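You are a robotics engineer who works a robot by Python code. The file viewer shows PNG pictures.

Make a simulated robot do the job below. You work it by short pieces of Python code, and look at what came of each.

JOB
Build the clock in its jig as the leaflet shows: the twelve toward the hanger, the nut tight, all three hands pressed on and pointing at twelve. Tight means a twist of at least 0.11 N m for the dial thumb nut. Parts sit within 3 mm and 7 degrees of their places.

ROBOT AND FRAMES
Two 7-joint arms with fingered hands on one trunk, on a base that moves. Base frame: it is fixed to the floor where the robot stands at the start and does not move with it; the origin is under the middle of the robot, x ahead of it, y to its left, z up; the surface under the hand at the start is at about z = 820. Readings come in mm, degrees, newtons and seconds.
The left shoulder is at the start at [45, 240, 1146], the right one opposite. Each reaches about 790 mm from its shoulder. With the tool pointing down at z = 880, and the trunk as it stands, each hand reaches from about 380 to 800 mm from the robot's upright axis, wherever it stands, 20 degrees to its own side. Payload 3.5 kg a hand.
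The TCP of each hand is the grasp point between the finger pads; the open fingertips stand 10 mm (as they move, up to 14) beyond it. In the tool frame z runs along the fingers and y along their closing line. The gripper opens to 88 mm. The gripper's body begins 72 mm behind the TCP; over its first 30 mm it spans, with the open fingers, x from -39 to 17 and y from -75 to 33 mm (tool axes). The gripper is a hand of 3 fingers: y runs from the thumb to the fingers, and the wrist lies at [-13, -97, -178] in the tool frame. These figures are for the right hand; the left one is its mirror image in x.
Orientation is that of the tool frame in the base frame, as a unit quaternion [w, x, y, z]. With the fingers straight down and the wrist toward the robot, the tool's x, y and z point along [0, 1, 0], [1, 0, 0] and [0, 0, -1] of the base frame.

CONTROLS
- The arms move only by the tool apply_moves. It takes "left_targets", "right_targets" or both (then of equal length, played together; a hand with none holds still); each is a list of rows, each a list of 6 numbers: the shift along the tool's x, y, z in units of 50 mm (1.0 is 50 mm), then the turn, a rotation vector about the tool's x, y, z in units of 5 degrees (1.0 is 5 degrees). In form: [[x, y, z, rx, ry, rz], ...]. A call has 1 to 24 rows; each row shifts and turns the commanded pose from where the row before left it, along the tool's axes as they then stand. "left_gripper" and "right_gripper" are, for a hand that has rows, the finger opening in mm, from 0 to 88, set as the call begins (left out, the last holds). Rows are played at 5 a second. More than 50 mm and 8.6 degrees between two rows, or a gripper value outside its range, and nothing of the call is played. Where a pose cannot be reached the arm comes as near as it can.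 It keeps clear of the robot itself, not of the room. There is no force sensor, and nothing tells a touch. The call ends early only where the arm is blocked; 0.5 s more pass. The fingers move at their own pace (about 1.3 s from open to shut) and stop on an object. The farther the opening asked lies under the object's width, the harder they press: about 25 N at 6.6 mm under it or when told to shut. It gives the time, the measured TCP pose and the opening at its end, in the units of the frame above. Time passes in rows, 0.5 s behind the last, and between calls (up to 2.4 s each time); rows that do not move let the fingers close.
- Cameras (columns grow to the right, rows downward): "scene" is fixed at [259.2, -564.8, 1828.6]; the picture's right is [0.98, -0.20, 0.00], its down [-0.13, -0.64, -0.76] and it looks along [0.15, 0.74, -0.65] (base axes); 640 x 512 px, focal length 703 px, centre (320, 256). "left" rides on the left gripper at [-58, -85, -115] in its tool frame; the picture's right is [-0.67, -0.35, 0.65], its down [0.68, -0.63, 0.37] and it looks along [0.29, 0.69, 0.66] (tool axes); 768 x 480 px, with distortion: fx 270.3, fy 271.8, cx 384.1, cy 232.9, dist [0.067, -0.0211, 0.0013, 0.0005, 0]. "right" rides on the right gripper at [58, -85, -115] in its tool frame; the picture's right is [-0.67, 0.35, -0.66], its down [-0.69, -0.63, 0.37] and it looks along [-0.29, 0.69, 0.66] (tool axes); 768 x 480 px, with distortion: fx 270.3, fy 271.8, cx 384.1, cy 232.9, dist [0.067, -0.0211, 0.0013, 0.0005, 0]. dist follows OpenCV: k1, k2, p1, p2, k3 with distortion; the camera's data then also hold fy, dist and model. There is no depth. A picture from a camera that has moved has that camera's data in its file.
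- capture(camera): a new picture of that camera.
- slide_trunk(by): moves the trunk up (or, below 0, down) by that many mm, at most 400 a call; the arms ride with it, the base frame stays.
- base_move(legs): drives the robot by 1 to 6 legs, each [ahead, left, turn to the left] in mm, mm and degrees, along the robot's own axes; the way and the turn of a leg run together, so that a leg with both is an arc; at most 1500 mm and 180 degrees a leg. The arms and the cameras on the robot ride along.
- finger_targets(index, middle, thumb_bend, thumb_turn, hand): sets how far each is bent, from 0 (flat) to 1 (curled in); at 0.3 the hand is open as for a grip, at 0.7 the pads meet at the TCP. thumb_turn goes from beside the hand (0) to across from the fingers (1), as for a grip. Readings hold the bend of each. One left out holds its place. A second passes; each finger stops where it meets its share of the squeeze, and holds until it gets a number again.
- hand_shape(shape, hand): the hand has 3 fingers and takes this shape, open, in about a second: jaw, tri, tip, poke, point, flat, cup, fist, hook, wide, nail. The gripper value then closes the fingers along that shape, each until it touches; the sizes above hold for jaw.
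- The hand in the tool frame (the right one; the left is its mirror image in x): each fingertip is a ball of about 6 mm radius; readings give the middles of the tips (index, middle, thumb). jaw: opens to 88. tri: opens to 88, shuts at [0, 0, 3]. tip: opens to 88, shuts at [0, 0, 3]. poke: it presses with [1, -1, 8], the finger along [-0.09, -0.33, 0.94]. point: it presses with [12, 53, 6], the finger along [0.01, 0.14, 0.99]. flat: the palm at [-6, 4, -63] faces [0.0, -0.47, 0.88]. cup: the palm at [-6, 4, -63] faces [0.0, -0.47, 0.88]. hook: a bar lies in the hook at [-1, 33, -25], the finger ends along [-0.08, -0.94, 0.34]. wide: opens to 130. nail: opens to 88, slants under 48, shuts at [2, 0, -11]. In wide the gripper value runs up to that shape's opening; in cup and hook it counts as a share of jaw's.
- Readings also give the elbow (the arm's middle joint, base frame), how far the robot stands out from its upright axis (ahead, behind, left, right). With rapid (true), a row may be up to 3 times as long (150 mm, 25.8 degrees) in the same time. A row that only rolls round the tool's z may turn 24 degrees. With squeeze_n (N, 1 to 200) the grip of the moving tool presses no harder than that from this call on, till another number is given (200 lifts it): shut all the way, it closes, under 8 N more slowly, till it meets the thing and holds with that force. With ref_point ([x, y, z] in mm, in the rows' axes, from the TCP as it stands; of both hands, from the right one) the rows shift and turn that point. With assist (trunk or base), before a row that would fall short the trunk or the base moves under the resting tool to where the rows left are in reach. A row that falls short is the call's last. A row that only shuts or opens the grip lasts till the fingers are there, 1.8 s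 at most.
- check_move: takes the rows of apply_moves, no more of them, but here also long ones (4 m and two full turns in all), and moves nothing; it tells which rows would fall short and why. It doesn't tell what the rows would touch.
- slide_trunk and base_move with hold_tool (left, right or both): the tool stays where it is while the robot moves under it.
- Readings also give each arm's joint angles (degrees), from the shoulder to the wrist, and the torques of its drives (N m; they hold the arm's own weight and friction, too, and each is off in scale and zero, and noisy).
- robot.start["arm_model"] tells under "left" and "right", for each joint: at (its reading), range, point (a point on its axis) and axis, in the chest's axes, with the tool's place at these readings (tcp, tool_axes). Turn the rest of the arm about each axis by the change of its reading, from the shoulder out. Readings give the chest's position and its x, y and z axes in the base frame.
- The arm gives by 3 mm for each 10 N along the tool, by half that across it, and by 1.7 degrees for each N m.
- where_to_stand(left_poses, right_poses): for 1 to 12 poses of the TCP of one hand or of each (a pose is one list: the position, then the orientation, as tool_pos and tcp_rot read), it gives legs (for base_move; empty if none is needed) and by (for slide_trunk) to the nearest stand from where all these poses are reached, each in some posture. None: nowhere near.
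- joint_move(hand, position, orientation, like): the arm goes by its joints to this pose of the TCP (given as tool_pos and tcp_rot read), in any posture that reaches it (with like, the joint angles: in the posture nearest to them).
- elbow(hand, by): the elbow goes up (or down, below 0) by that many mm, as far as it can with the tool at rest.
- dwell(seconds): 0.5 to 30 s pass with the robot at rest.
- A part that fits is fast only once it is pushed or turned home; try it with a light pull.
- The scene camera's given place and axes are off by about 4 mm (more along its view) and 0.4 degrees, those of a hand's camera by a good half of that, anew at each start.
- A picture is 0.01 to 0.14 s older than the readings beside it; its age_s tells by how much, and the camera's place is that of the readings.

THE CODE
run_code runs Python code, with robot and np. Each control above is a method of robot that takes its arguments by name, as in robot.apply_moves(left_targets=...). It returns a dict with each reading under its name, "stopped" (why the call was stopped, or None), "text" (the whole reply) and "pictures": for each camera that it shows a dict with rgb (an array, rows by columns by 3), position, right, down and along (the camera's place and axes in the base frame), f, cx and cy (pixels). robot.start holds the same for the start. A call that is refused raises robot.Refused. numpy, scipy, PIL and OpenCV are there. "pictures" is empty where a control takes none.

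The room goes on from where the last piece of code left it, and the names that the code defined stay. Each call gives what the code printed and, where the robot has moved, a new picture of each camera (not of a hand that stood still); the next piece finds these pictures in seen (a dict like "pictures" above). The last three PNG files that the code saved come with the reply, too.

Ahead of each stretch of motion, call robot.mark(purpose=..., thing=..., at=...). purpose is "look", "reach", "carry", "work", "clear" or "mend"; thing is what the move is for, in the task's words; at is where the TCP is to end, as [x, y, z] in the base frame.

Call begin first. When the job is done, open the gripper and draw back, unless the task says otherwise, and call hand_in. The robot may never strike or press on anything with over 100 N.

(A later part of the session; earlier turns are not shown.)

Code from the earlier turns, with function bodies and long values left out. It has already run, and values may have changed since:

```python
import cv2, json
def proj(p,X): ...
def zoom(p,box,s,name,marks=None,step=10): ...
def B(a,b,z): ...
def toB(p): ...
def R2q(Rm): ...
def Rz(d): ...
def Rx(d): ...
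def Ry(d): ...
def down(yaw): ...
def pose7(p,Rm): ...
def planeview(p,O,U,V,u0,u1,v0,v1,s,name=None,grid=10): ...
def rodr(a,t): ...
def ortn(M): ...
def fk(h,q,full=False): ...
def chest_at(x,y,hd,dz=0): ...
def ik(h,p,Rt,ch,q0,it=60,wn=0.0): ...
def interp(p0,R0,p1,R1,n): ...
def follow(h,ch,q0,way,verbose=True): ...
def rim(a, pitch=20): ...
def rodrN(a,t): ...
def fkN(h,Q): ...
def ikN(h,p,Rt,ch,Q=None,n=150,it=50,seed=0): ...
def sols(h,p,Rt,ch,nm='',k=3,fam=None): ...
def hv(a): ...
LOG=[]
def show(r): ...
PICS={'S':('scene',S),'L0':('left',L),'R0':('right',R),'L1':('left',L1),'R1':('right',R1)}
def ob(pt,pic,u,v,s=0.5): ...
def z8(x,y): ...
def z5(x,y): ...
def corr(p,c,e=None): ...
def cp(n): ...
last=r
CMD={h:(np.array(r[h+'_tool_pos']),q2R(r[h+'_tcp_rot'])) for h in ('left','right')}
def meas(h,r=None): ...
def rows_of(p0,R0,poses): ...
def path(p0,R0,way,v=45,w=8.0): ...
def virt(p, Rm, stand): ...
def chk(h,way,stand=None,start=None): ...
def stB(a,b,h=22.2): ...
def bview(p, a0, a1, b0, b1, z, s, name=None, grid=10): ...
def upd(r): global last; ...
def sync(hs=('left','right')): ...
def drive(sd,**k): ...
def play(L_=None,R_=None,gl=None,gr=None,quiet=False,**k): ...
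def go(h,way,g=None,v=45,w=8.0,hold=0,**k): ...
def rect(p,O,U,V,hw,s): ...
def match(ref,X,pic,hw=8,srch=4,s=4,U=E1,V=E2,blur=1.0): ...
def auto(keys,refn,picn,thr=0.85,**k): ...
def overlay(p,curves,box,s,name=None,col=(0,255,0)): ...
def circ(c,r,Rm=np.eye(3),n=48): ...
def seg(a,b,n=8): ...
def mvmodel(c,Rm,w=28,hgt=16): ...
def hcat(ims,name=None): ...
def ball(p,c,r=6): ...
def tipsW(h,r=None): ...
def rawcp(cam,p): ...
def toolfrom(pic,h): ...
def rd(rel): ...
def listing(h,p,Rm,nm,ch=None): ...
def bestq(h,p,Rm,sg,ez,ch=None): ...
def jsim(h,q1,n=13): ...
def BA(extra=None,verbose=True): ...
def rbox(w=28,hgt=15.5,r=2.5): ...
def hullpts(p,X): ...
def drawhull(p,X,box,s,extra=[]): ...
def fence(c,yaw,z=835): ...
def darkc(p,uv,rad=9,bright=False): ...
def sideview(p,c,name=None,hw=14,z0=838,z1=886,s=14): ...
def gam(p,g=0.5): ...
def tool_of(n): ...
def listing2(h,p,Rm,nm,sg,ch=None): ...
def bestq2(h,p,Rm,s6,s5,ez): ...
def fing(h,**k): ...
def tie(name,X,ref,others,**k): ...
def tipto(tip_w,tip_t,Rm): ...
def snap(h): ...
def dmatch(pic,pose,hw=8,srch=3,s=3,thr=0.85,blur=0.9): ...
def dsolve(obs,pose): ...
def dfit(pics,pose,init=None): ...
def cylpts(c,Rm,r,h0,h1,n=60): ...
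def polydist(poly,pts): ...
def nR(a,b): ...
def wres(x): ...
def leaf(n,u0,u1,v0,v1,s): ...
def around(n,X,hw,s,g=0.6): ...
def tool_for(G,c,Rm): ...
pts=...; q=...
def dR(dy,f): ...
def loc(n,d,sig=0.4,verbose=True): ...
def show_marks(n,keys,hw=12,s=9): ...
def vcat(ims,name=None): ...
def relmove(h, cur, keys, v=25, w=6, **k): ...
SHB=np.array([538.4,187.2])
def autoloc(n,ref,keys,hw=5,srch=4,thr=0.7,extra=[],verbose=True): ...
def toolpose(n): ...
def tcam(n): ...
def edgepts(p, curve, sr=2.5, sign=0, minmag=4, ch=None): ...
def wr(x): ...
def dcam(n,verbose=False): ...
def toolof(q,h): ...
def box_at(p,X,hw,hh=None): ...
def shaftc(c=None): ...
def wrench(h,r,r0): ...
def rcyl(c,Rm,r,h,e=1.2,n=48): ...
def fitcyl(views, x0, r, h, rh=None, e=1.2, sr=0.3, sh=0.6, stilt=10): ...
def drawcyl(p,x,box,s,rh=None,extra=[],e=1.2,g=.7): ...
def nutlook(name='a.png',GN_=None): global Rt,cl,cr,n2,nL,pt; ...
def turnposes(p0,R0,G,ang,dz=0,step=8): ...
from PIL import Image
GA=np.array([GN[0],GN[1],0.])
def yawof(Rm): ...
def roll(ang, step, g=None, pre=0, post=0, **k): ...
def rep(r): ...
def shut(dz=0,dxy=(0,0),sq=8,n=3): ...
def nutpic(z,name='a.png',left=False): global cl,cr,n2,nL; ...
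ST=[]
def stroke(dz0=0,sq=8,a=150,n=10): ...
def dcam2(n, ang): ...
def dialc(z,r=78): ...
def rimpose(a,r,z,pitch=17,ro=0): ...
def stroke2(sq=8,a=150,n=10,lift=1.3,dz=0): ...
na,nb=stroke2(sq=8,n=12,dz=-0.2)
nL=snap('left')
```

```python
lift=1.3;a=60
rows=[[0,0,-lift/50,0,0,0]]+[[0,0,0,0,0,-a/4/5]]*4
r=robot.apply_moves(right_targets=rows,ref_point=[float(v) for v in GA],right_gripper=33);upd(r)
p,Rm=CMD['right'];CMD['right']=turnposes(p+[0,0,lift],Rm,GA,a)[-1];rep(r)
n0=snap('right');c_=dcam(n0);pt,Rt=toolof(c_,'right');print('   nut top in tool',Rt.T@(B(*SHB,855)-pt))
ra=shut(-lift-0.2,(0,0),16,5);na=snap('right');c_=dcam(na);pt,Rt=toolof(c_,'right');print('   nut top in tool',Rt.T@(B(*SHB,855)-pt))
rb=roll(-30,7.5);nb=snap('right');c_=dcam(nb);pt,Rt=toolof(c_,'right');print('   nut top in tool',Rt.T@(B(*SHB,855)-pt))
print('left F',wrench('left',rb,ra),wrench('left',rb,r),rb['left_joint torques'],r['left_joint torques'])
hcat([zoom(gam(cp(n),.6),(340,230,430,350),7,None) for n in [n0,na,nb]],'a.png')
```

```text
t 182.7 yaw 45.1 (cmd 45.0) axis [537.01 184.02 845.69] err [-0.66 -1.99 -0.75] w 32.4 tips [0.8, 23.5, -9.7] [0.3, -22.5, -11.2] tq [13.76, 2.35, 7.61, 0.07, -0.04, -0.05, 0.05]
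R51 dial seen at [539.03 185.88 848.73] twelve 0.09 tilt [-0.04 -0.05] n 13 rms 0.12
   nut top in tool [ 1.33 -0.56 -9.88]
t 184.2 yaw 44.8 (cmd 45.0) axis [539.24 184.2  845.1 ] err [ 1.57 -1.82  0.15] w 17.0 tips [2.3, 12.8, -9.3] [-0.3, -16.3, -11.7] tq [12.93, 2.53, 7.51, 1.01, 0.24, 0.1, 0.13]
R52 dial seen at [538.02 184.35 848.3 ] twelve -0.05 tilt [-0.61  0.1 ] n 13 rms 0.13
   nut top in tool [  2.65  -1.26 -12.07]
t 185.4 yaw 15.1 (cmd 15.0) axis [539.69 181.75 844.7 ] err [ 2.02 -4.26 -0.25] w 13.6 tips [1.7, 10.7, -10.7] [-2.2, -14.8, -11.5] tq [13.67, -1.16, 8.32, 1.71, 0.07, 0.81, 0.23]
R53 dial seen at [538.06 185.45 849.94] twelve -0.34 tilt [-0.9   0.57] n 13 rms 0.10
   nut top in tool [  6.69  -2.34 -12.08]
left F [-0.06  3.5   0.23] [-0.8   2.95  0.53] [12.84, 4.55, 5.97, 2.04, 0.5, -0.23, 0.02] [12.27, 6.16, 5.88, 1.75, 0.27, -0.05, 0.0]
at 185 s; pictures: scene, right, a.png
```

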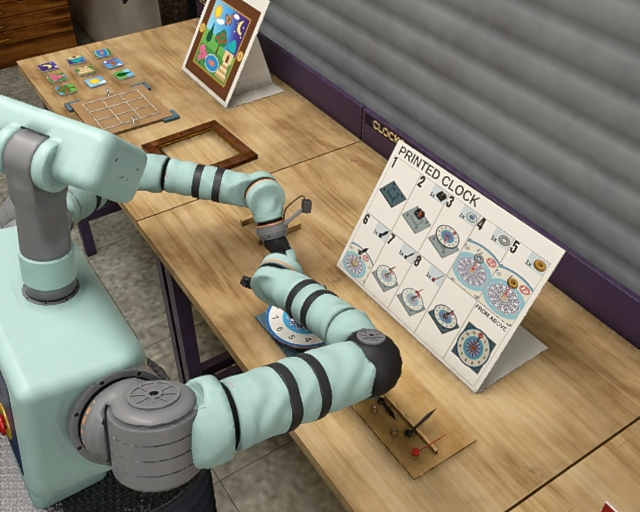

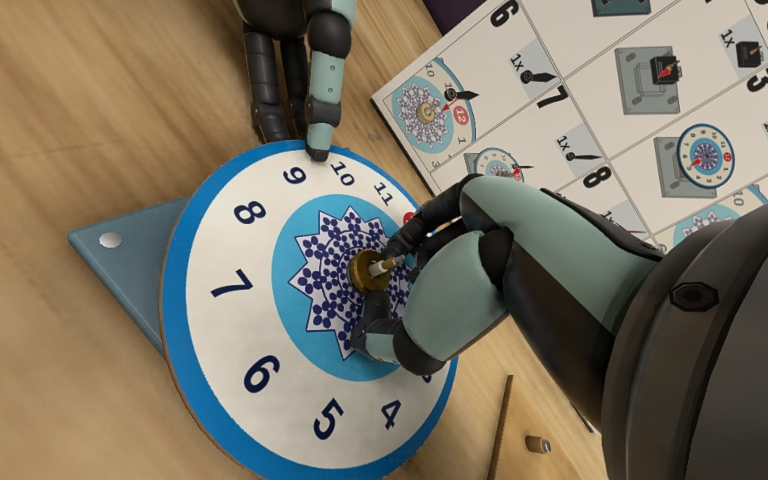

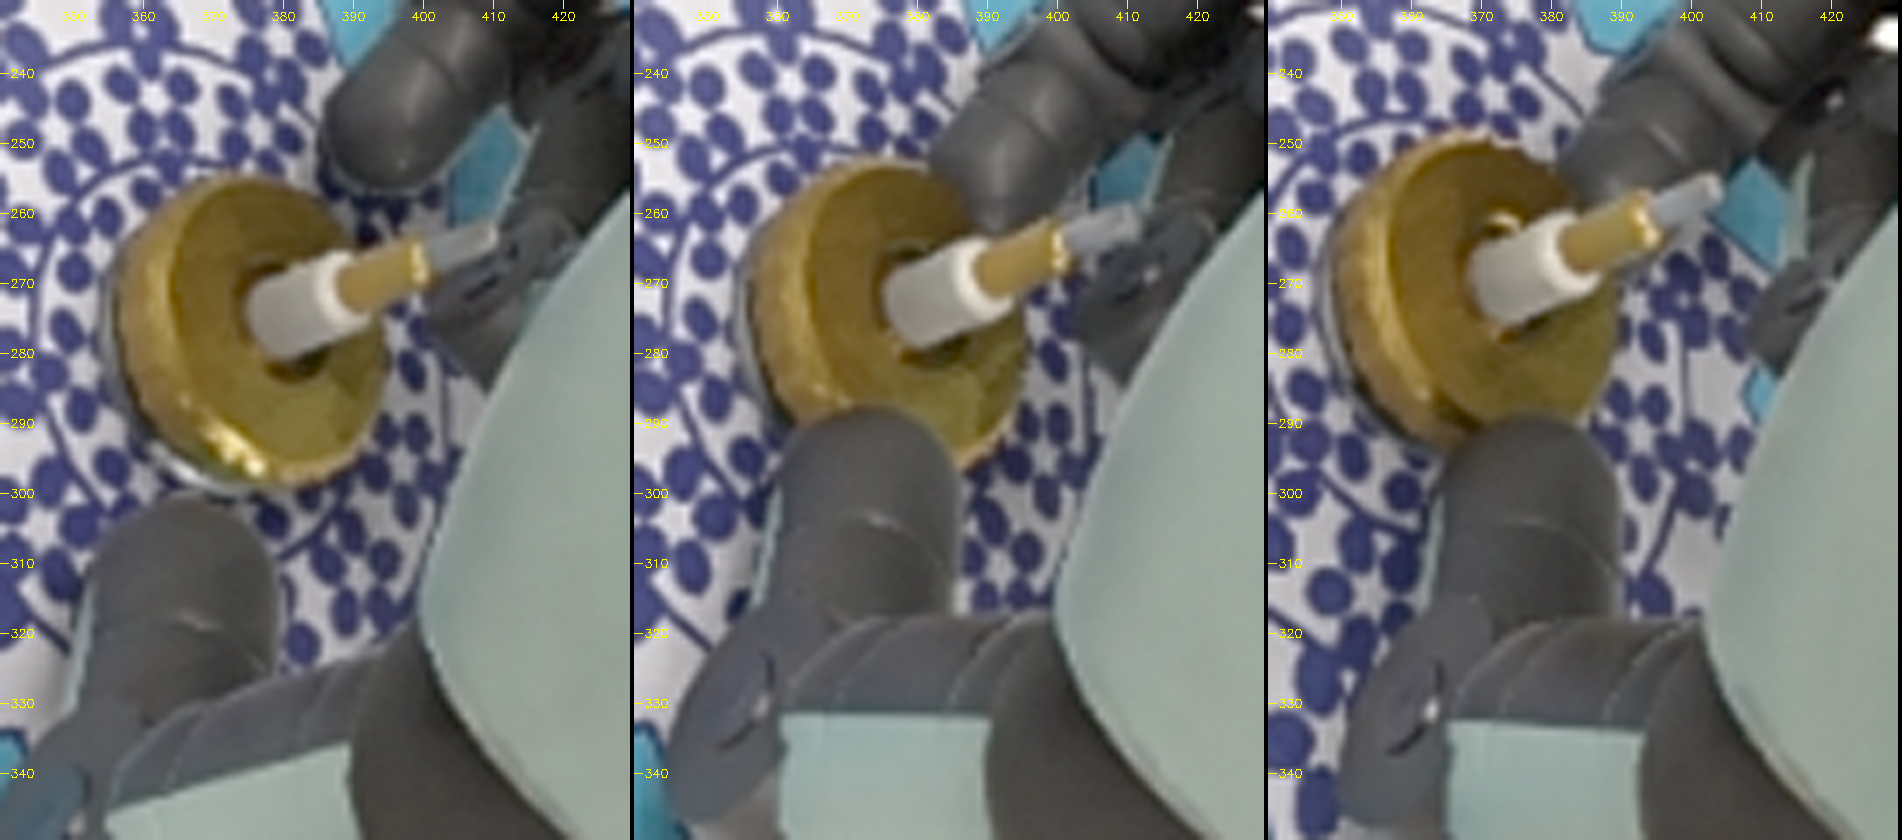

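```python
def avgtq(n=24):
    T_={'left':[],'right':[]}
    for i in range(n):
        r=robot.capture(camera='right')
        for h in T_: T_[h].append(r[h+'_joint torques'])
    o=dict(r)
    for h in T_:
        o[h+'_joint torques']=np.mean(T_[h],0);print(h,np.round(np.mean(T_[h],0),3).tolist(),'sd',np.round(np.std(T_[h],0),3).tolist())
    print('t',r['t']);return o
ld=avgtq()
q=np.array(last['right_joint angles']);p,Rm,pts,axs=fk('right',q,True)
print('axes in tool',np.round(axs@Rm,2));print('points in tool',np.round((pts-p)@Rm,0))
for r in LOG[-26:]:
    print(r['t'],'%.0f'%yawof(meas('right',r)[1]),r['right_gripper_width'],r['right_joint torques'][4:],r['right_fingertips'][0],r['right_fingertips'][2],r['right_bend'])
```

```text
Traceback (most recent call last):
  File "code116", line 10, in <module>
    ld=avgtq()
  File "code116", line 5, in avgtq
    for h in T_: T_[h].append(r[h+'_joint torques'])
                              ~^^^^^^^^^^^^^^^^^^^^
KeyError: 'left_joint torques'
at 185 s; pictures: none, as the robot has not moved
```

```python
r=robot.capture(camera='right');print(r.keys(),r['text'])
q=np.array(last['right_joint angles']);p,Rm,pts,axs=fk('right',q,True)
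print('axes in tool',np.round(axs@Rm,2));print('points in tool',np.round((pts-p)@Rm,0))
for r in LOG[-36:]:
    print(r['t'],'%.0f'%yawof(meas('right',r)[1]),r['right_gripper_width'],r['right_joint torques'][4:],r['right_fingertips'][0],r['right_fingertips'][2],r['right_bend'])
```

```text
dict_keys(['stopped', 'text', 'taken', 'pictures']) taken
axes in tool [[-0.93 -0.2  -0.29]
 [-0.23 -0.28  0.93]
 [-0.38  0.91  0.18]
 [ 0.17  0.25 -0.95]
 [ 0.95  0.22  0.22]
 [ 0.33  0.94 -0.08]
 [-0.    0.6   0.8 ]]
points in tool [[-124. -477. -293.]
 [-190. -471. -308.]
 [-224. -389. -292.]
 [-276. -187. -248.]
 [-197. -140. -221.]
 [ -13.  -97. -178.]
 [ -13.  -64. -134.]]
104.7 130 17.1 [0.33, -0.1, 0.07] [2.4, 14.1, -10.6] [2.4, -16.6, -11.3] [0.72, 0.97, 0.5, 1.0]
105.9 130 17.2 [0.47, -0.06, 0.09] [2.4, 14.1, -10.6] [2.4, -16.6, -11.3] [0.72, 0.97, 0.5, 1.0]
109.8 -0 17.7 [-0.07, -0.36, 0.03] [2.4, 13.9, -11.4] [2.4, -16.6, -11.3] [0.72, 0.98, 0.5, 1.0]
113.0 135 33.4 [0.39, 0.05, 0.07] [1.2, 22.9, -9.7] [1.3, -23.8, -12.1] [0.64, 0.93, 0.44, 1.0]
114.1 135 20.3 [0.19, -0.04, 0.1] [2.3, 14.6, -11.1] [2.5, -18.6, -11.9] [0.72, 0.93, 0.5, 1.0]
116.7 -15 15.7 [-0.43, -0.49, 0.12] [1.8, 13.3, -10.2] [0.6, -16.0, -10.4] [0.72, 1.0, 0.5, 1.0]
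119.9 135 32.1 [0.33, 0.06, 0.04] [1.2, 21.9, -9.9] [0.7, -24.6, -10.7] [0.64, 0.93, 0.43, 1.0]
121.6 135 16.1 [0.45, -0.06, 0.14] [1.7, 12.9, -10.2] [2.6, -17.4, -10.9] [0.72, 0.98, 0.5, 1.0]
124.0 -15 15.7 [-0.23, -0.2, 0.06] [1.7, 12.9, -10.2] [1.1, -15.6, -10.9] [0.72, 1.0, 0.5, 1.0]
127.2 135 33.1 [0.39, 0.1, 0.14] [1.2, 21.8, -10.7] [1.1, -23.2, -10.1] [0.64, 0.93, 0.44, 1.0]
128.9 135 16.3 [0.39, -0.07, 0.07] [1.4, 13.0, -10.4] [2.8, -16.2, -11.8] [0.72, 0.98, 0.5, 1.0]
131.5 -15 16.1 [-0.23, -0.52, 0.08] [1.4, 13.0, -10.4] [2.8, -16.2, -11.8] [0.72, 1.0, 0.5, 1.0]
134.7 135 33.8 [0.37, 0.06, 0.09] [0.6, 24.2, -10.9] [0.8, -23.2, -11.0] [0.64, 0.93, 0.44, 1.0]
136.4 135 16.9 [0.58, 0.04, 0.14] [2.8, 12.7, -10.4] [1.5, -15.8, -11.5] [0.72, 0.97, 0.5, 1.0]
138.9 -15 15.6 [-0.25, -0.53, 0.07] [2.8, 12.7, -10.4] [1.5, -15.8, -11.5] [0.72, 1.0, 0.5, 1.0]
142.0 135 33.6 [0.39, 0.01, 0.11] [0.5, 24.2, -10.8] [1.4, -23.8, -12.2] [0.63, 0.93, 0.44, 1.0]
143.9 135 16.7 [0.37, 0.0, 0.13] [1.5, 12.5, -11.2] [1.8, -16.1, -12.0] [0.72, 0.98, 0.5, 1.0]
146.3 -15 16.8 [-0.05, -0.3, 0.06] [1.9, 13.5, -10.6] [1.8, -16.1, -12.0] [0.72, 1.0, 0.5, 1.0]
149.6 135 32.1 [0.05, -0.3, 0.12] [1.5, 22.3, -9.7] [0.5, -22.2, -11.8] [0.64, 0.93, 0.45, 1.0]
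151.6 135 16.6 [0.51, -0.01, 0.06] [3.1, 13.0, -9.3] [1.6, -15.6, -10.9] [0.72, 0.99, 0.5, 1.0]
154.2 -15 16.4 [-0.2, -0.46, 0.07] [2.2, 14.9, -9.6] [0.6, -16.3, -12.0] [0.72, 1.0, 0.5, 1.0]
158.7 135 33.7 [0.33, 0.08, 0.07] [1.7, 22.6, -11.2] [0.3, -22.9, -10.9] [0.64, 0.93, 0.44, 1.0]
160.1 135 33.7 [0.41, -0.01, 0.08] [1.7, 22.6, -11.2] [0.3, -22.9, -10.9] [0.64, 0.93, 0.44, 1.0]
160.8 135 33.7 [0.39, 0.05, 0.09] [1.7, 22.6, -11.2] [0.3, -22.9, -10.9] [0.64, 0.93, 0.44, 1.0]
162.6 135 33.7 [0.45, 0.05, 0.07] [1.7, 22.6, -11.2] [0.3, -22.9, -10.9] [0.64, 0.93, 0.44, 1.0]
165.1 135 16.6 [0.52, 0.01, 0.09] [2.5, 13.4, -10.5] [2.3, -15.6, -11.5] [0.72, 1.0, 0.5, 1.0]
169.3 -15 16.3 [-0.43, -0.64, 0.06] [2.5, 13.4, -10.5] [2.3, -15.6, -11.5] [0.72, 1.0, 0.5, 1.0]
171.7 135 32.6 [0.4, 0.01, 0.11] [0.5, 22.6, -9.7] [1.2, -22.9, -10.9] [0.64, 0.93, 0.44, 1.0]
172.7 135 20.0 [0.43, -0.05, 0.03] [2.0, 16.0, -10.6] [2.0, -16.2, -11.0] [0.71, 0.93, 0.5, 1.0]
175.1 -15 16.4 [-0.29, -0.68, 0.1] [1.6, 14.6, -10.4] [1.9, -16.2, -11.7] [0.72, 1.0, 0.5, 1.0]
177.4 135 32.8 [0.4, 0.03, 0.05] [0.9, 22.2, -10.1] [1.2, -23.8, -11.0] [0.64, 0.93, 0.44, 1.0]
178.4 135 19.9 [0.25, 0.02, 0.04] [2.2, 14.0, -10.5] [1.4, -19.4, -10.6] [0.72, 0.93, 0.5, 1.0]
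181.2 -15 15.3 [-0.58, -0.09, 0.14] [2.2, 13.3, -10.0] [1.2, -15.7, -11.2] [0.72, 1.0, 0.5, 1.0]
182.7 45 32.4 [-0.04, -0.05, 0.05] [0.8, 23.5, -9.7] [0.3, -22.5, -11.2] [0.64, 0.94, 0.44, 1.0]
184.2 45 17.0 [0.24, 0.1, 0.13] [2.3, 12.8, -9.3] [-0.3, -16.3, -11.7] [0.72, 0.96, 0.5, 1.0]
185.4 15 13.6 [0.07, 0.81, 0.23] [1.7, 10.7, -10.7] [-2.2, -14.8, -11.5] [0.73, 1.0, 0.5, 1.0]
at 185 s; pictures: none, as the robot has not moved
```

```python
lift=1.3;a=20
rows=[[0,0,0,0,0,0],[0,0,-lift/50,0,0,0]]+[[0,0,0,0,0,-a/2/5]]*2
r=robot.apply_moves(right_targets=rows,ref_point=[float(v) for v in GA],right_gripper=33);upd(r)
p,Rm=CMD['right'];CMD['right']=turnposes(p+[0,0,lift],Rm,GA,a)[-1];rep(r);rfree=r
n0=snap('right');c_=dcam(n0);pt,Rt=toolof(c_,'right');g_=Rt.T@(B(*SHB,855)-pt);print('   nut top in tool',g_)
def unroll(n,z0=848,z1=856,s=6):
    c_=dcam(n);d=toB(c_['position'])[:2]-SHB;a0=np.degrees(np.arctan2(d[1],d[0]))
    an=np.radians(np.arange(90,270,1/s));zs=np.arange(z1,z0,-1/30)
    X=np.array([[B(SHB[0]+11.3*np.cos(t),SHB[1]+11.3*np.sin(t),0) for t in an]]*len(zs));X[:,:,2]=zs[:,None]
    uv=proj(c_,X.reshape(-1,3)).reshape(len(zs),len(an),2).astype(np.float32)
    im=cv2.remap(gam(c_,.6)['rgb'],uv[...,0],uv[...,1],cv2.INTER_CUBIC)
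    for t in range(90,270,10): cv2.putText(im,str(t),((t-90)*s-8,12),0,.4,(255,255,255),1);cv2.line(im,((t-90)*s,14),((t-90)*s,24),(255,255,255),1)
    cv2.putText(im,n,(5,60),0,.6,(0,255,0),2);return im
vcat([unroll(n) for n in ['R50','R51','R52','R53',n0]],'a.png')
```

```text
t 187.4 yaw 35.0 (cmd 35.0) axis [539.02 183.63 845.89] err [ 1.35 -2.38 -0.35] w 33.3 tips [1.0, 23.0, -10.4] [0.4, -23.4, -11.7] tq [12.73, 2.72, 8.11, -0.09, -0.07, 0.0, 0.04]
R54 dial seen at [538.89 185.43 848.22] twelve 0.01 tilt [-0.15 -0.4 ] n 13 rms 0.11
   nut top in tool [ 2.41 -1.42 -9.66]
R50 dial seen at [538.95 185.35 849.18] twelve -0.42 tilt [-1.2   0.06] n 12 rms 0.13
R51 dial seen at [539.03 185.88 848.73] twelve 0.09 tilt [-0.04 -0.05] n 13 rms 0.12
R52 dial seen at [538.02 184.35 848.3 ] twelve -0.05 tilt [-0.61  0.1 ] n 13 rms 0.13
R53 dial seen at [538.06 185.45 849.94] twelve -0.34 tilt [-0.9   0.57] n 13 rms 0.10
R54 dial seen at [538.89 185.43 848.22] twelve 0.01 tilt [-0.15 -0.4 ] n 13 rms 0.11
at 187 s; pictures: scene, right, a.png
```

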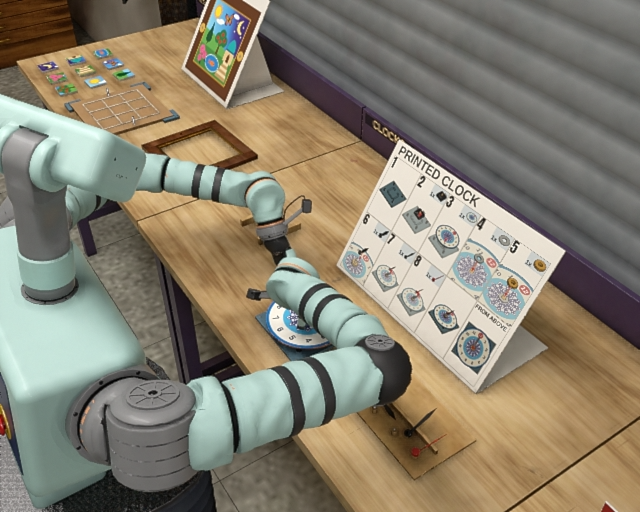

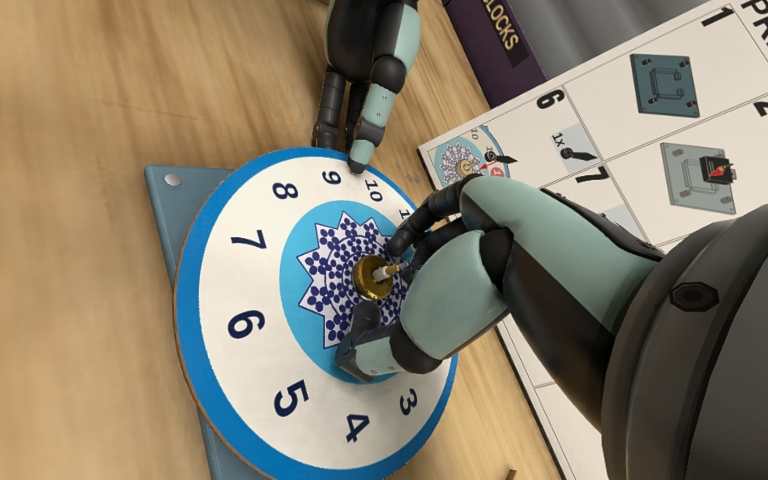

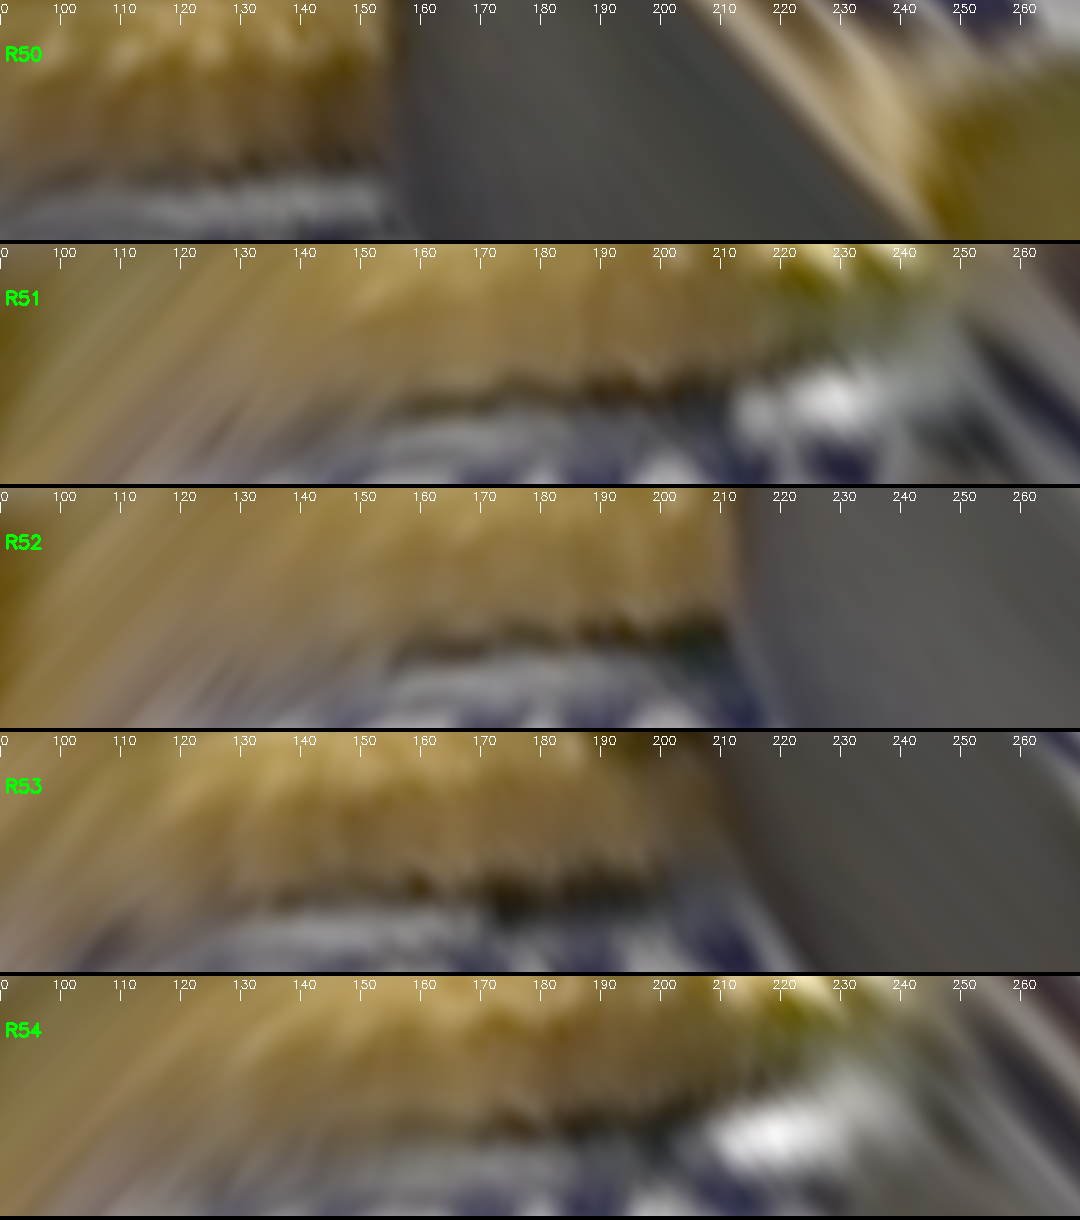

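```python
p,Rm=CMD['right'];p1=p+Rm[:,0]*2.8+[0,0,-1.2]
r=play(R_=[(p1,Rm)]*1,quiet=True);rep(r)
ra=play(R_=[(p1,Rm)]*5,gr=0,quiet=True,squeeze_n=24);rep(ra)
na=snap('right');c_=dcam(na);pt,Rt=toolof(c_,'right');g_=Rt.T@(B(*SHB,855)-pt);print('   nut top in tool',g_)
hcat([zoom(gam(cp(n),.6),(340,230,430,350),7,None) for n in [n0,'R52',na]],'a.png')
```

```text
t 188.1 yaw 34.9 (cmd 35.0) axis [536.7  186.95 843.39] err [ 0.64 -1.36 -1.65] w 33.3 tips [1.0, 23.0, -10.4] [0.4, -23.4, -11.7] tq [13.01, 2.99, 8.05, 0.09, -0.22, -0.1, 0.09]
t 190.0 yaw 34.8 (cmd 35.0) axis [536.37 186.66 843.9 ] err [ 0.3  -1.65 -1.15] w 11.1 tips [3.2, 10.6, -10.8] [0.8, -13.1, -11.6] tq [12.97, 1.85, 7.75, -0.01, -0.2, 0.0, 0.04]
R55 dial seen at [538.49 185.42 848.6 ] twelve -0.01 tilt [-0.83  0.08] n 12 rms 0.12
   nut top in tool [ -0.53  -1.31 -11.17]
at 190 s; pictures: scene, right, a.png
```

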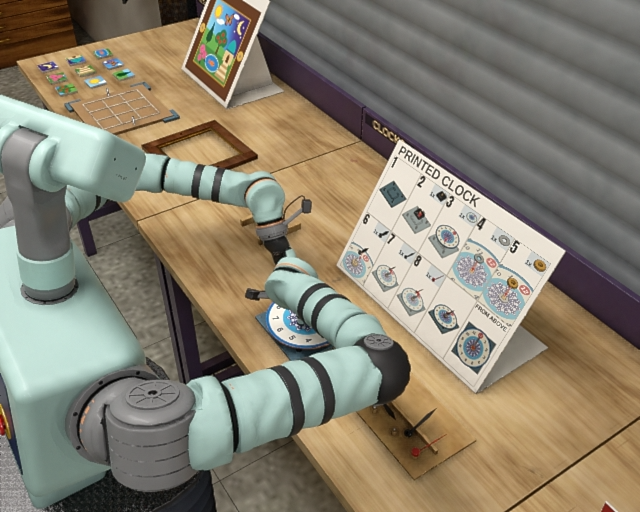

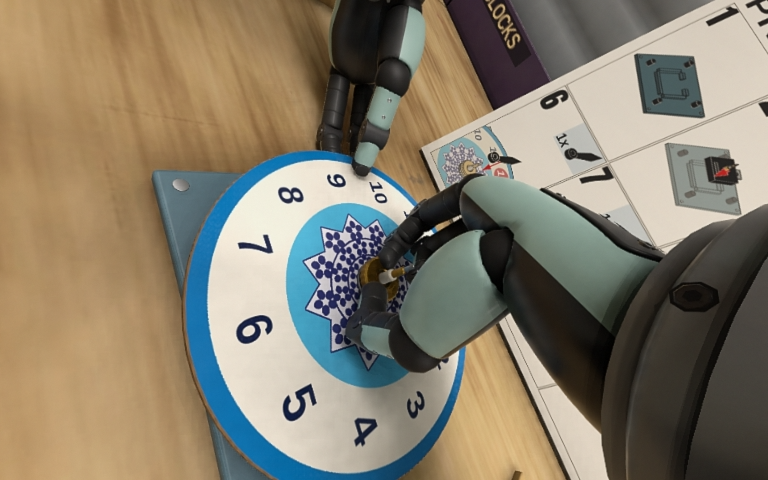

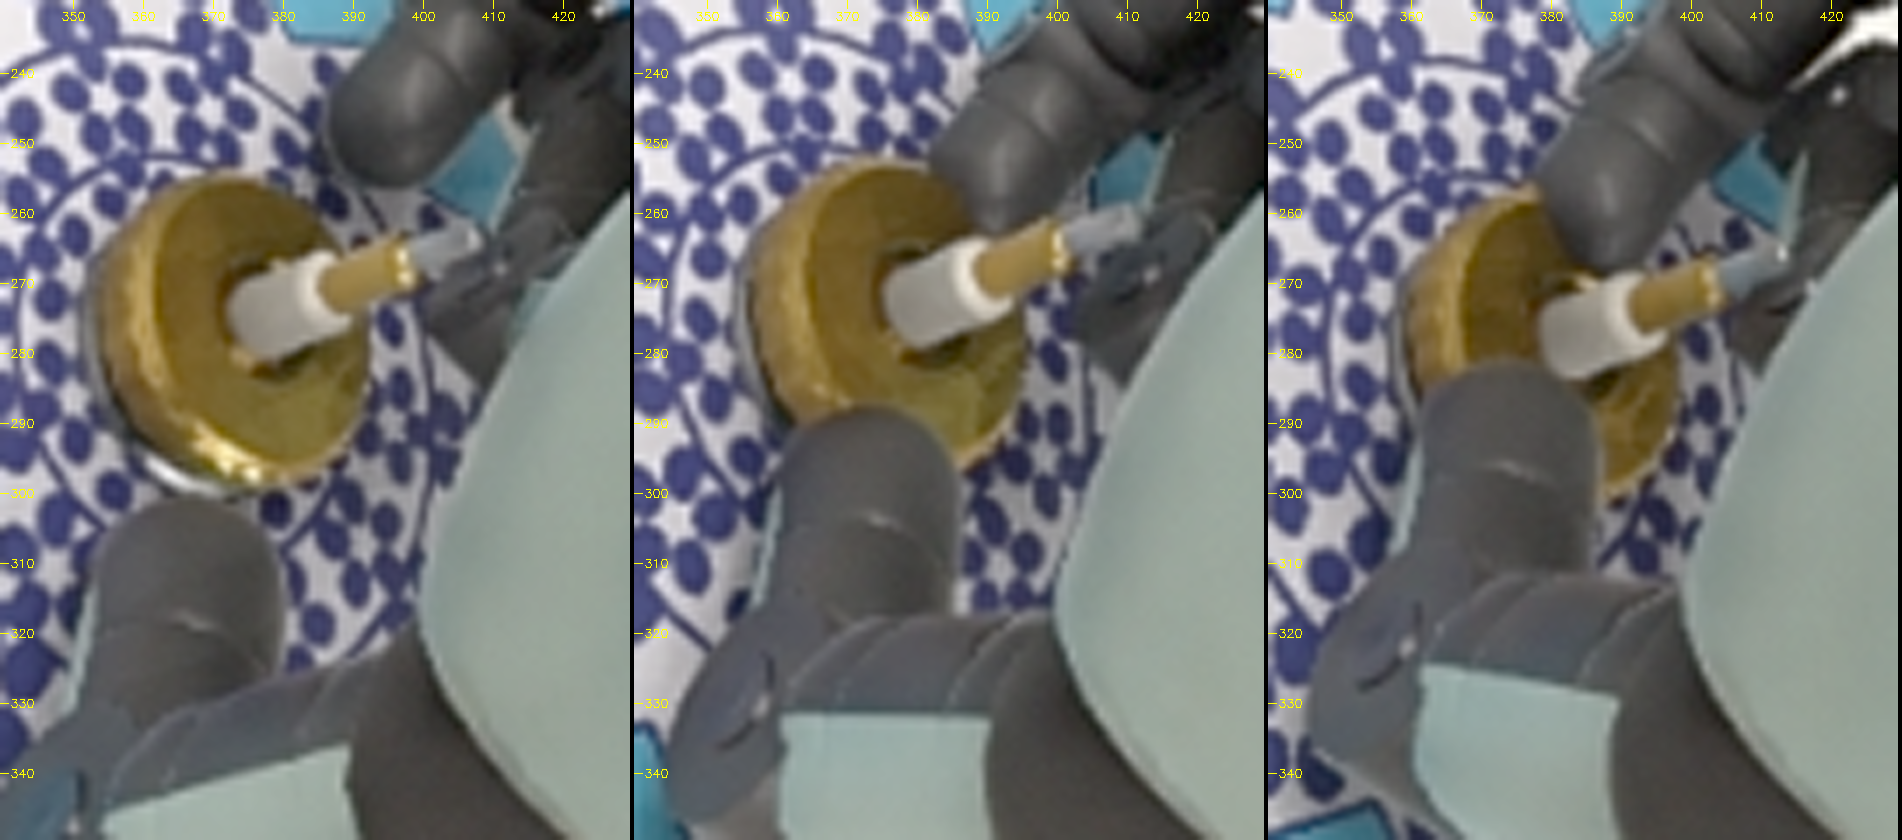

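```python
nLa=snap('left')
GA_old=GA.copy();GA=np.array([-0.3,-1.3,0])
rb=roll(-16,4);nb=snap('right');c_=dcam(nb);pt,Rt=toolof(c_,'right');print('   nut top in tool',Rt.T@(B(*SHB,855)-pt))
print('left F',wrench('left',rb,ra),wrench('left',rb,rfree),rb['left_joint torques'],ra['left_joint torques'])
nLb=snap('left')
hcat([zoom(gam(cp(n),.6),(340,230,430,350),7,None) for n in [na,nb]],'a.png')
hcat([around(n,B(*SHB,855),30,12) for n in [nLa,nLb]],'b.png')
```

```text
t 191.2 yaw 19.1 (cmd 19.0) axis [538.9  185.34 849.3 ] err [ 1.46 -1.4   4.25] w 5.4 tips [2.6, 6.0, -11.5] [1.4, -11.1, -12.3] tq [10.37, 2.06, 4.8, -0.33, 0.46, -0.19, 0.0]
R56 dial seen at [538.41 185.32 848.51] twelve -0.33 tilt [-0.25  0.1 ] n 12 rms 0.10
   nut top in tool [-1.26 -1.15 -8.36]
left F [ 1.22 -0.4  -1.42] [ 0.85 -0.42 -2.07] [12.82, 5.83, 6.25, 2.17, 0.53, 0.09, -0.04] [12.31, 6.07, 5.99, 1.96, 0.34, -0.12, -0.01]
at 191 s; pictures: scene, right, a.png, b.png
```

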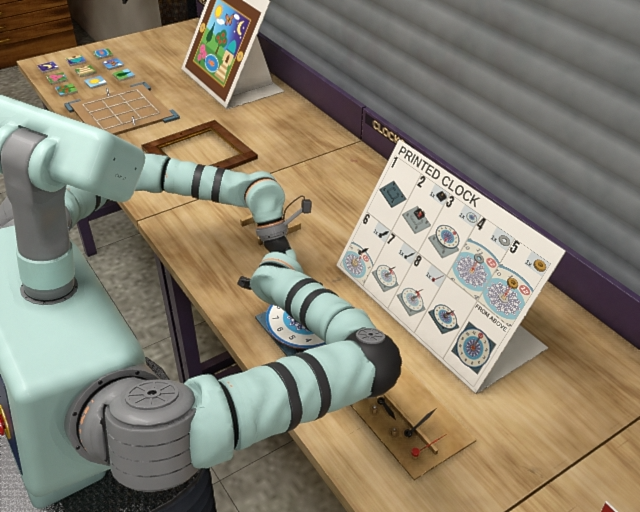

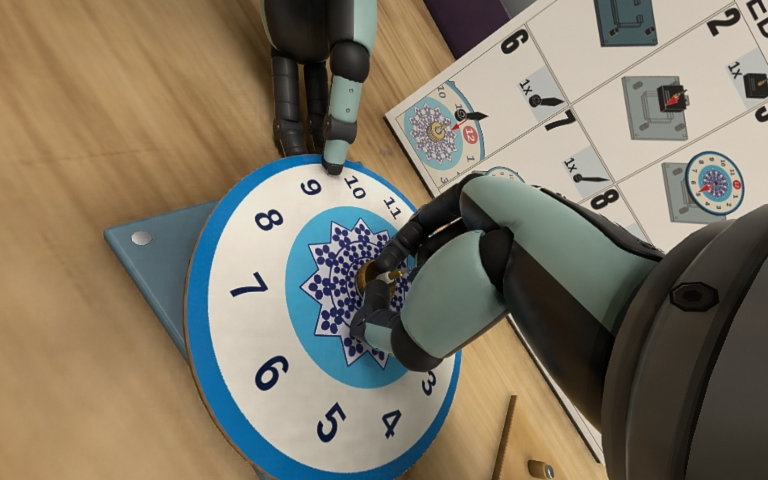

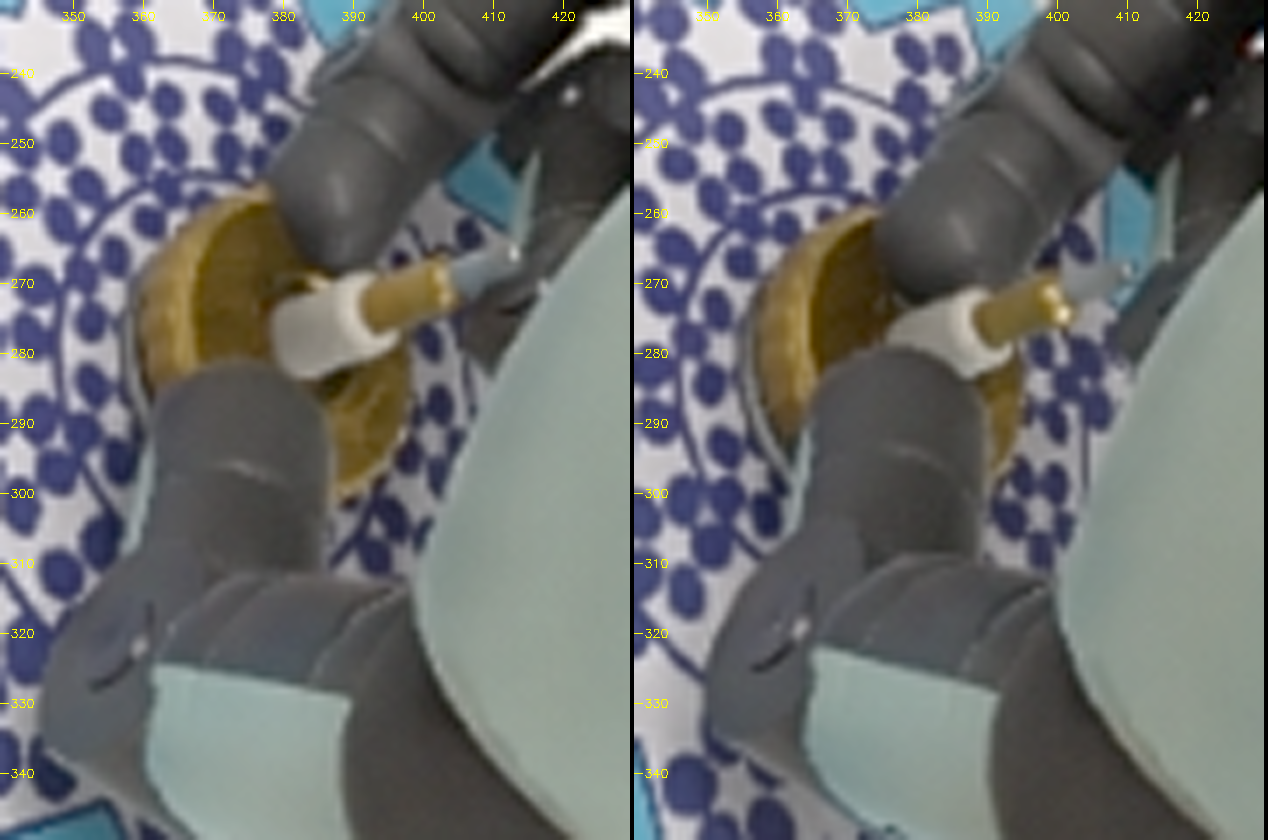

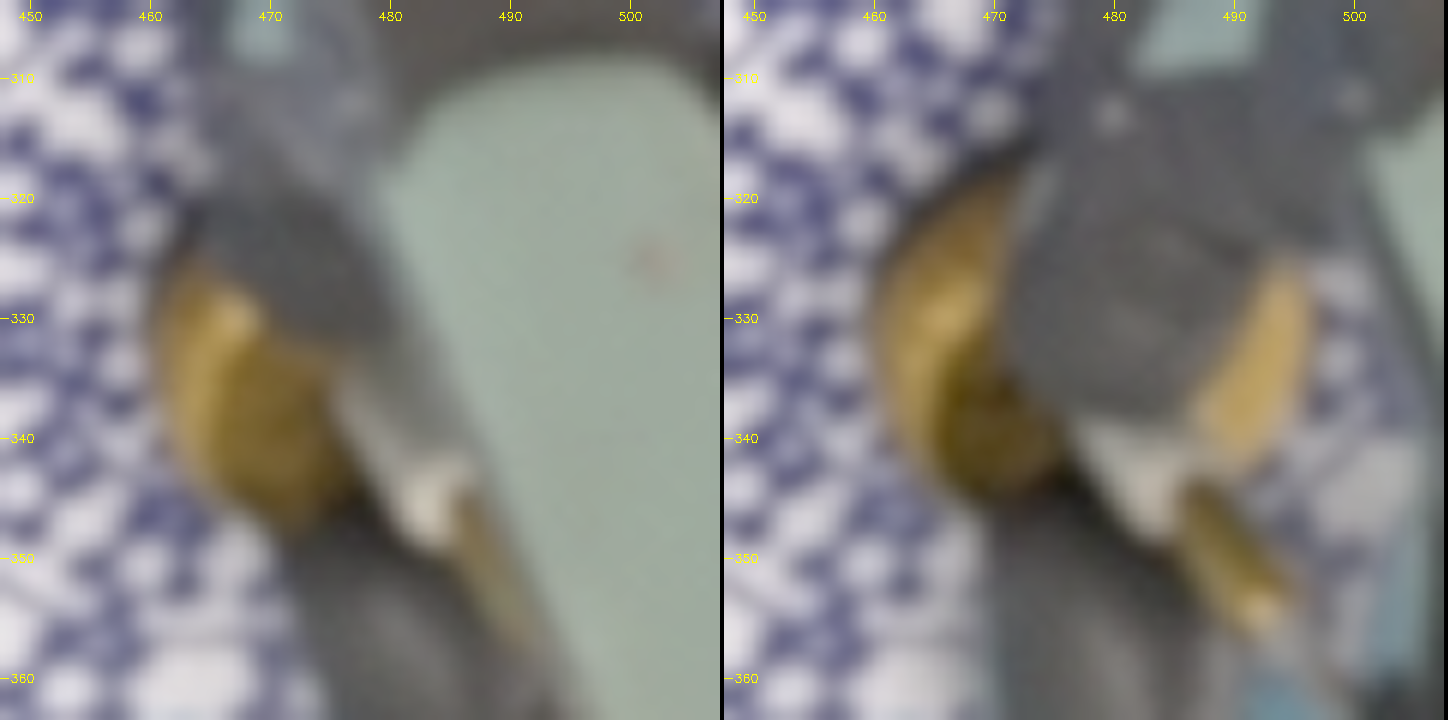

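```python
p0,R0=CMD['right'];pl,Rl0=CMD['left'];c=B(538.2,185.8,0)
up=p0+[0,0,2.0]
Rs=[(up,R0)]*2+turnposes(up,R0,GA,16,0,8)
pe,Re=Rs[-1];pe2=pe+Re[:,0]*(-0.8)
Rs+=[(pe2+[0,0,-2.2],Re),(pe2+[0,0,-4.4],Re)]
Ls=[(pl,Rl0)]*2+[(c+Rz(t)@(pl-c),Rz(t)@Rl0) for t in (0.5,1,1.5,2)]
r=play(L_=Ls,R_=Rs,gr=33,quiet=True);rep(r);rfree=r
n0=snap('right');c_=dcam(n0);pt,Rt=toolof(c_,'right');g_=Rt.T@(B(*SHB,855)-pt);print('   nut top in tool',g_)
print(r['left_joint torques'],toB(meas('left')[0]-CMD['left'][0]))
hcat([zoom(gam(cp(n),.6),(340,230,430,350),7,None) for n in ['R54',n0]],'a.png')
```

```text
t 192.9 yaw 35.0 (cmd 35.0) axis [539.09 183.89 842.5 ] err [ 1.19 -2.19 -0.15] w 36.3 tips [1.1, 22.6, -10.9] [1.5, -22.8, -10.5] tq [11.41, 2.56, 6.38, 0.57, 0.28, -0.24, 0.02]
R57 dial seen at [539.49 184.45 848.37] twelve 1.27 tilt [-0.22 -0.27] n 11 rms 0.13
   nut top in tool [  0.22   0.01 -12.7 ]
[11.58, 7.16, 5.98, 1.89, 0.4, 0.3, -0.06] [-0.25 -1.55 -1.  ]
at 193 s; pictures: scene, right, a.png
```

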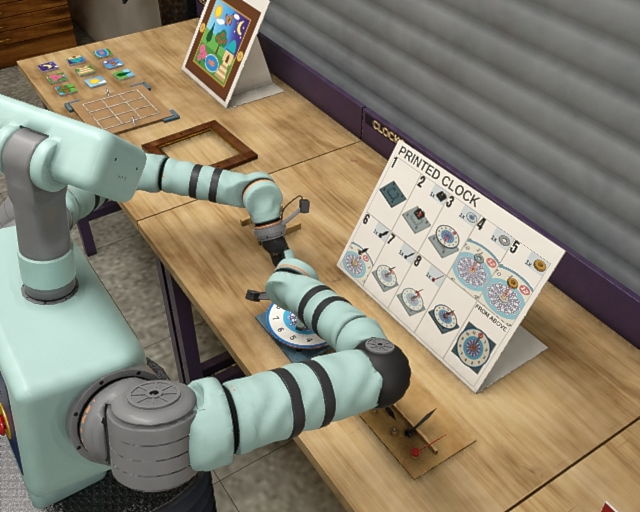

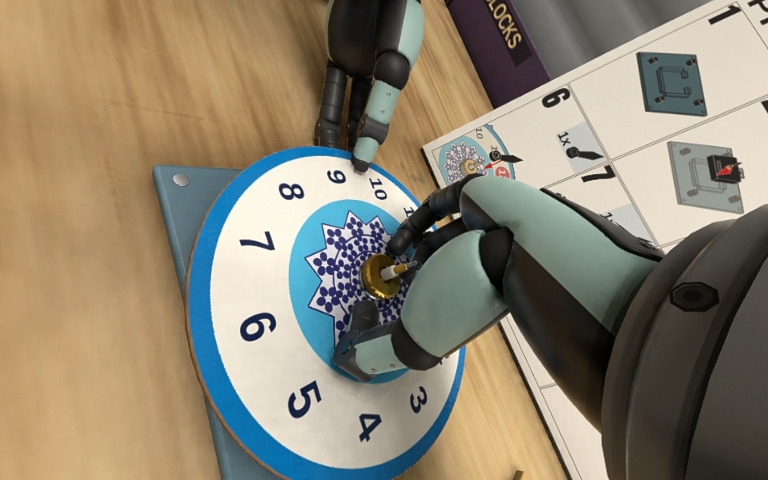

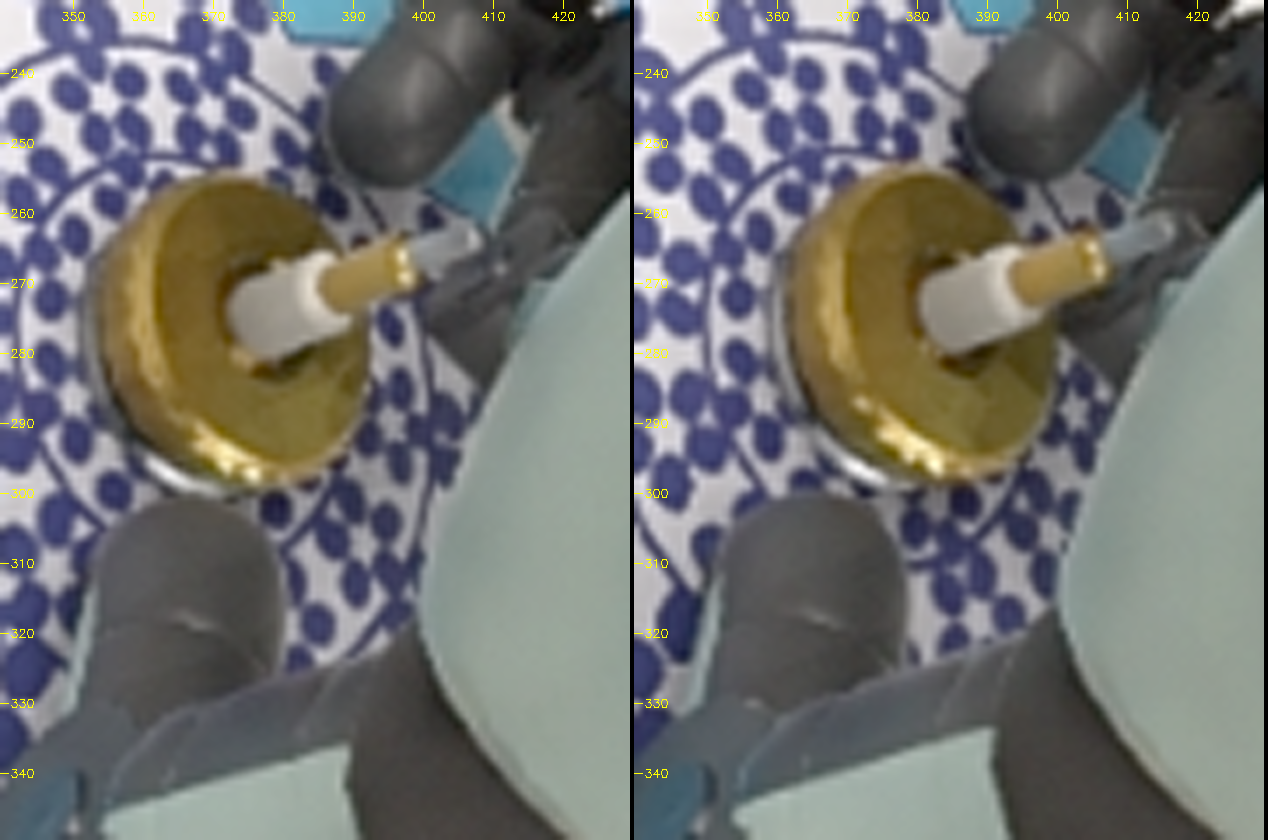

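```python
p,Rm=CMD['right'];p1=p+[0,0,-0.8]
ra=play(R_=[(p1,Rm)]*5,gr=0,quiet=True,squeeze_n=20);rep(ra)
na=snap('right');c_=dcam(na);pt,Rt=toolof(c_,'right');g_=Rt.T@(B(*SHB,855)-pt);print('   nut top in tool',g_)
print(ra['left_joint torques'],wrench('left',ra,rfree))
hcat([zoom(gam(cp(n),.6),(340,230,430,350),7,None) for n in ['R55',na]],'a.png')
```

```text
t 194.2 yaw 34.9 (cmd 35.0) axis [539.45 182.66 842.1 ] err [ 1.56 -3.42  0.25] w 18.2 tips [5.7, 13.4, -10.8] [1.8, -15.3, -11.6] tq [11.44, 0.71, 6.64, 0.79, 0.38, 0.45, 0.04]
R58 dial seen at [538.4  184.27 849.44] twelve 1.27 tilt [-0.63 -0.03] n 11 rms 0.12
   nut top in tool [  1.37  -0.38 -13.26]
[12.31, 5.86, 6.06, 1.99, 0.4, 0.13, -0.03] [-1.11  2.    0.95]
at 194 s; pictures: scene, right, a.png
```

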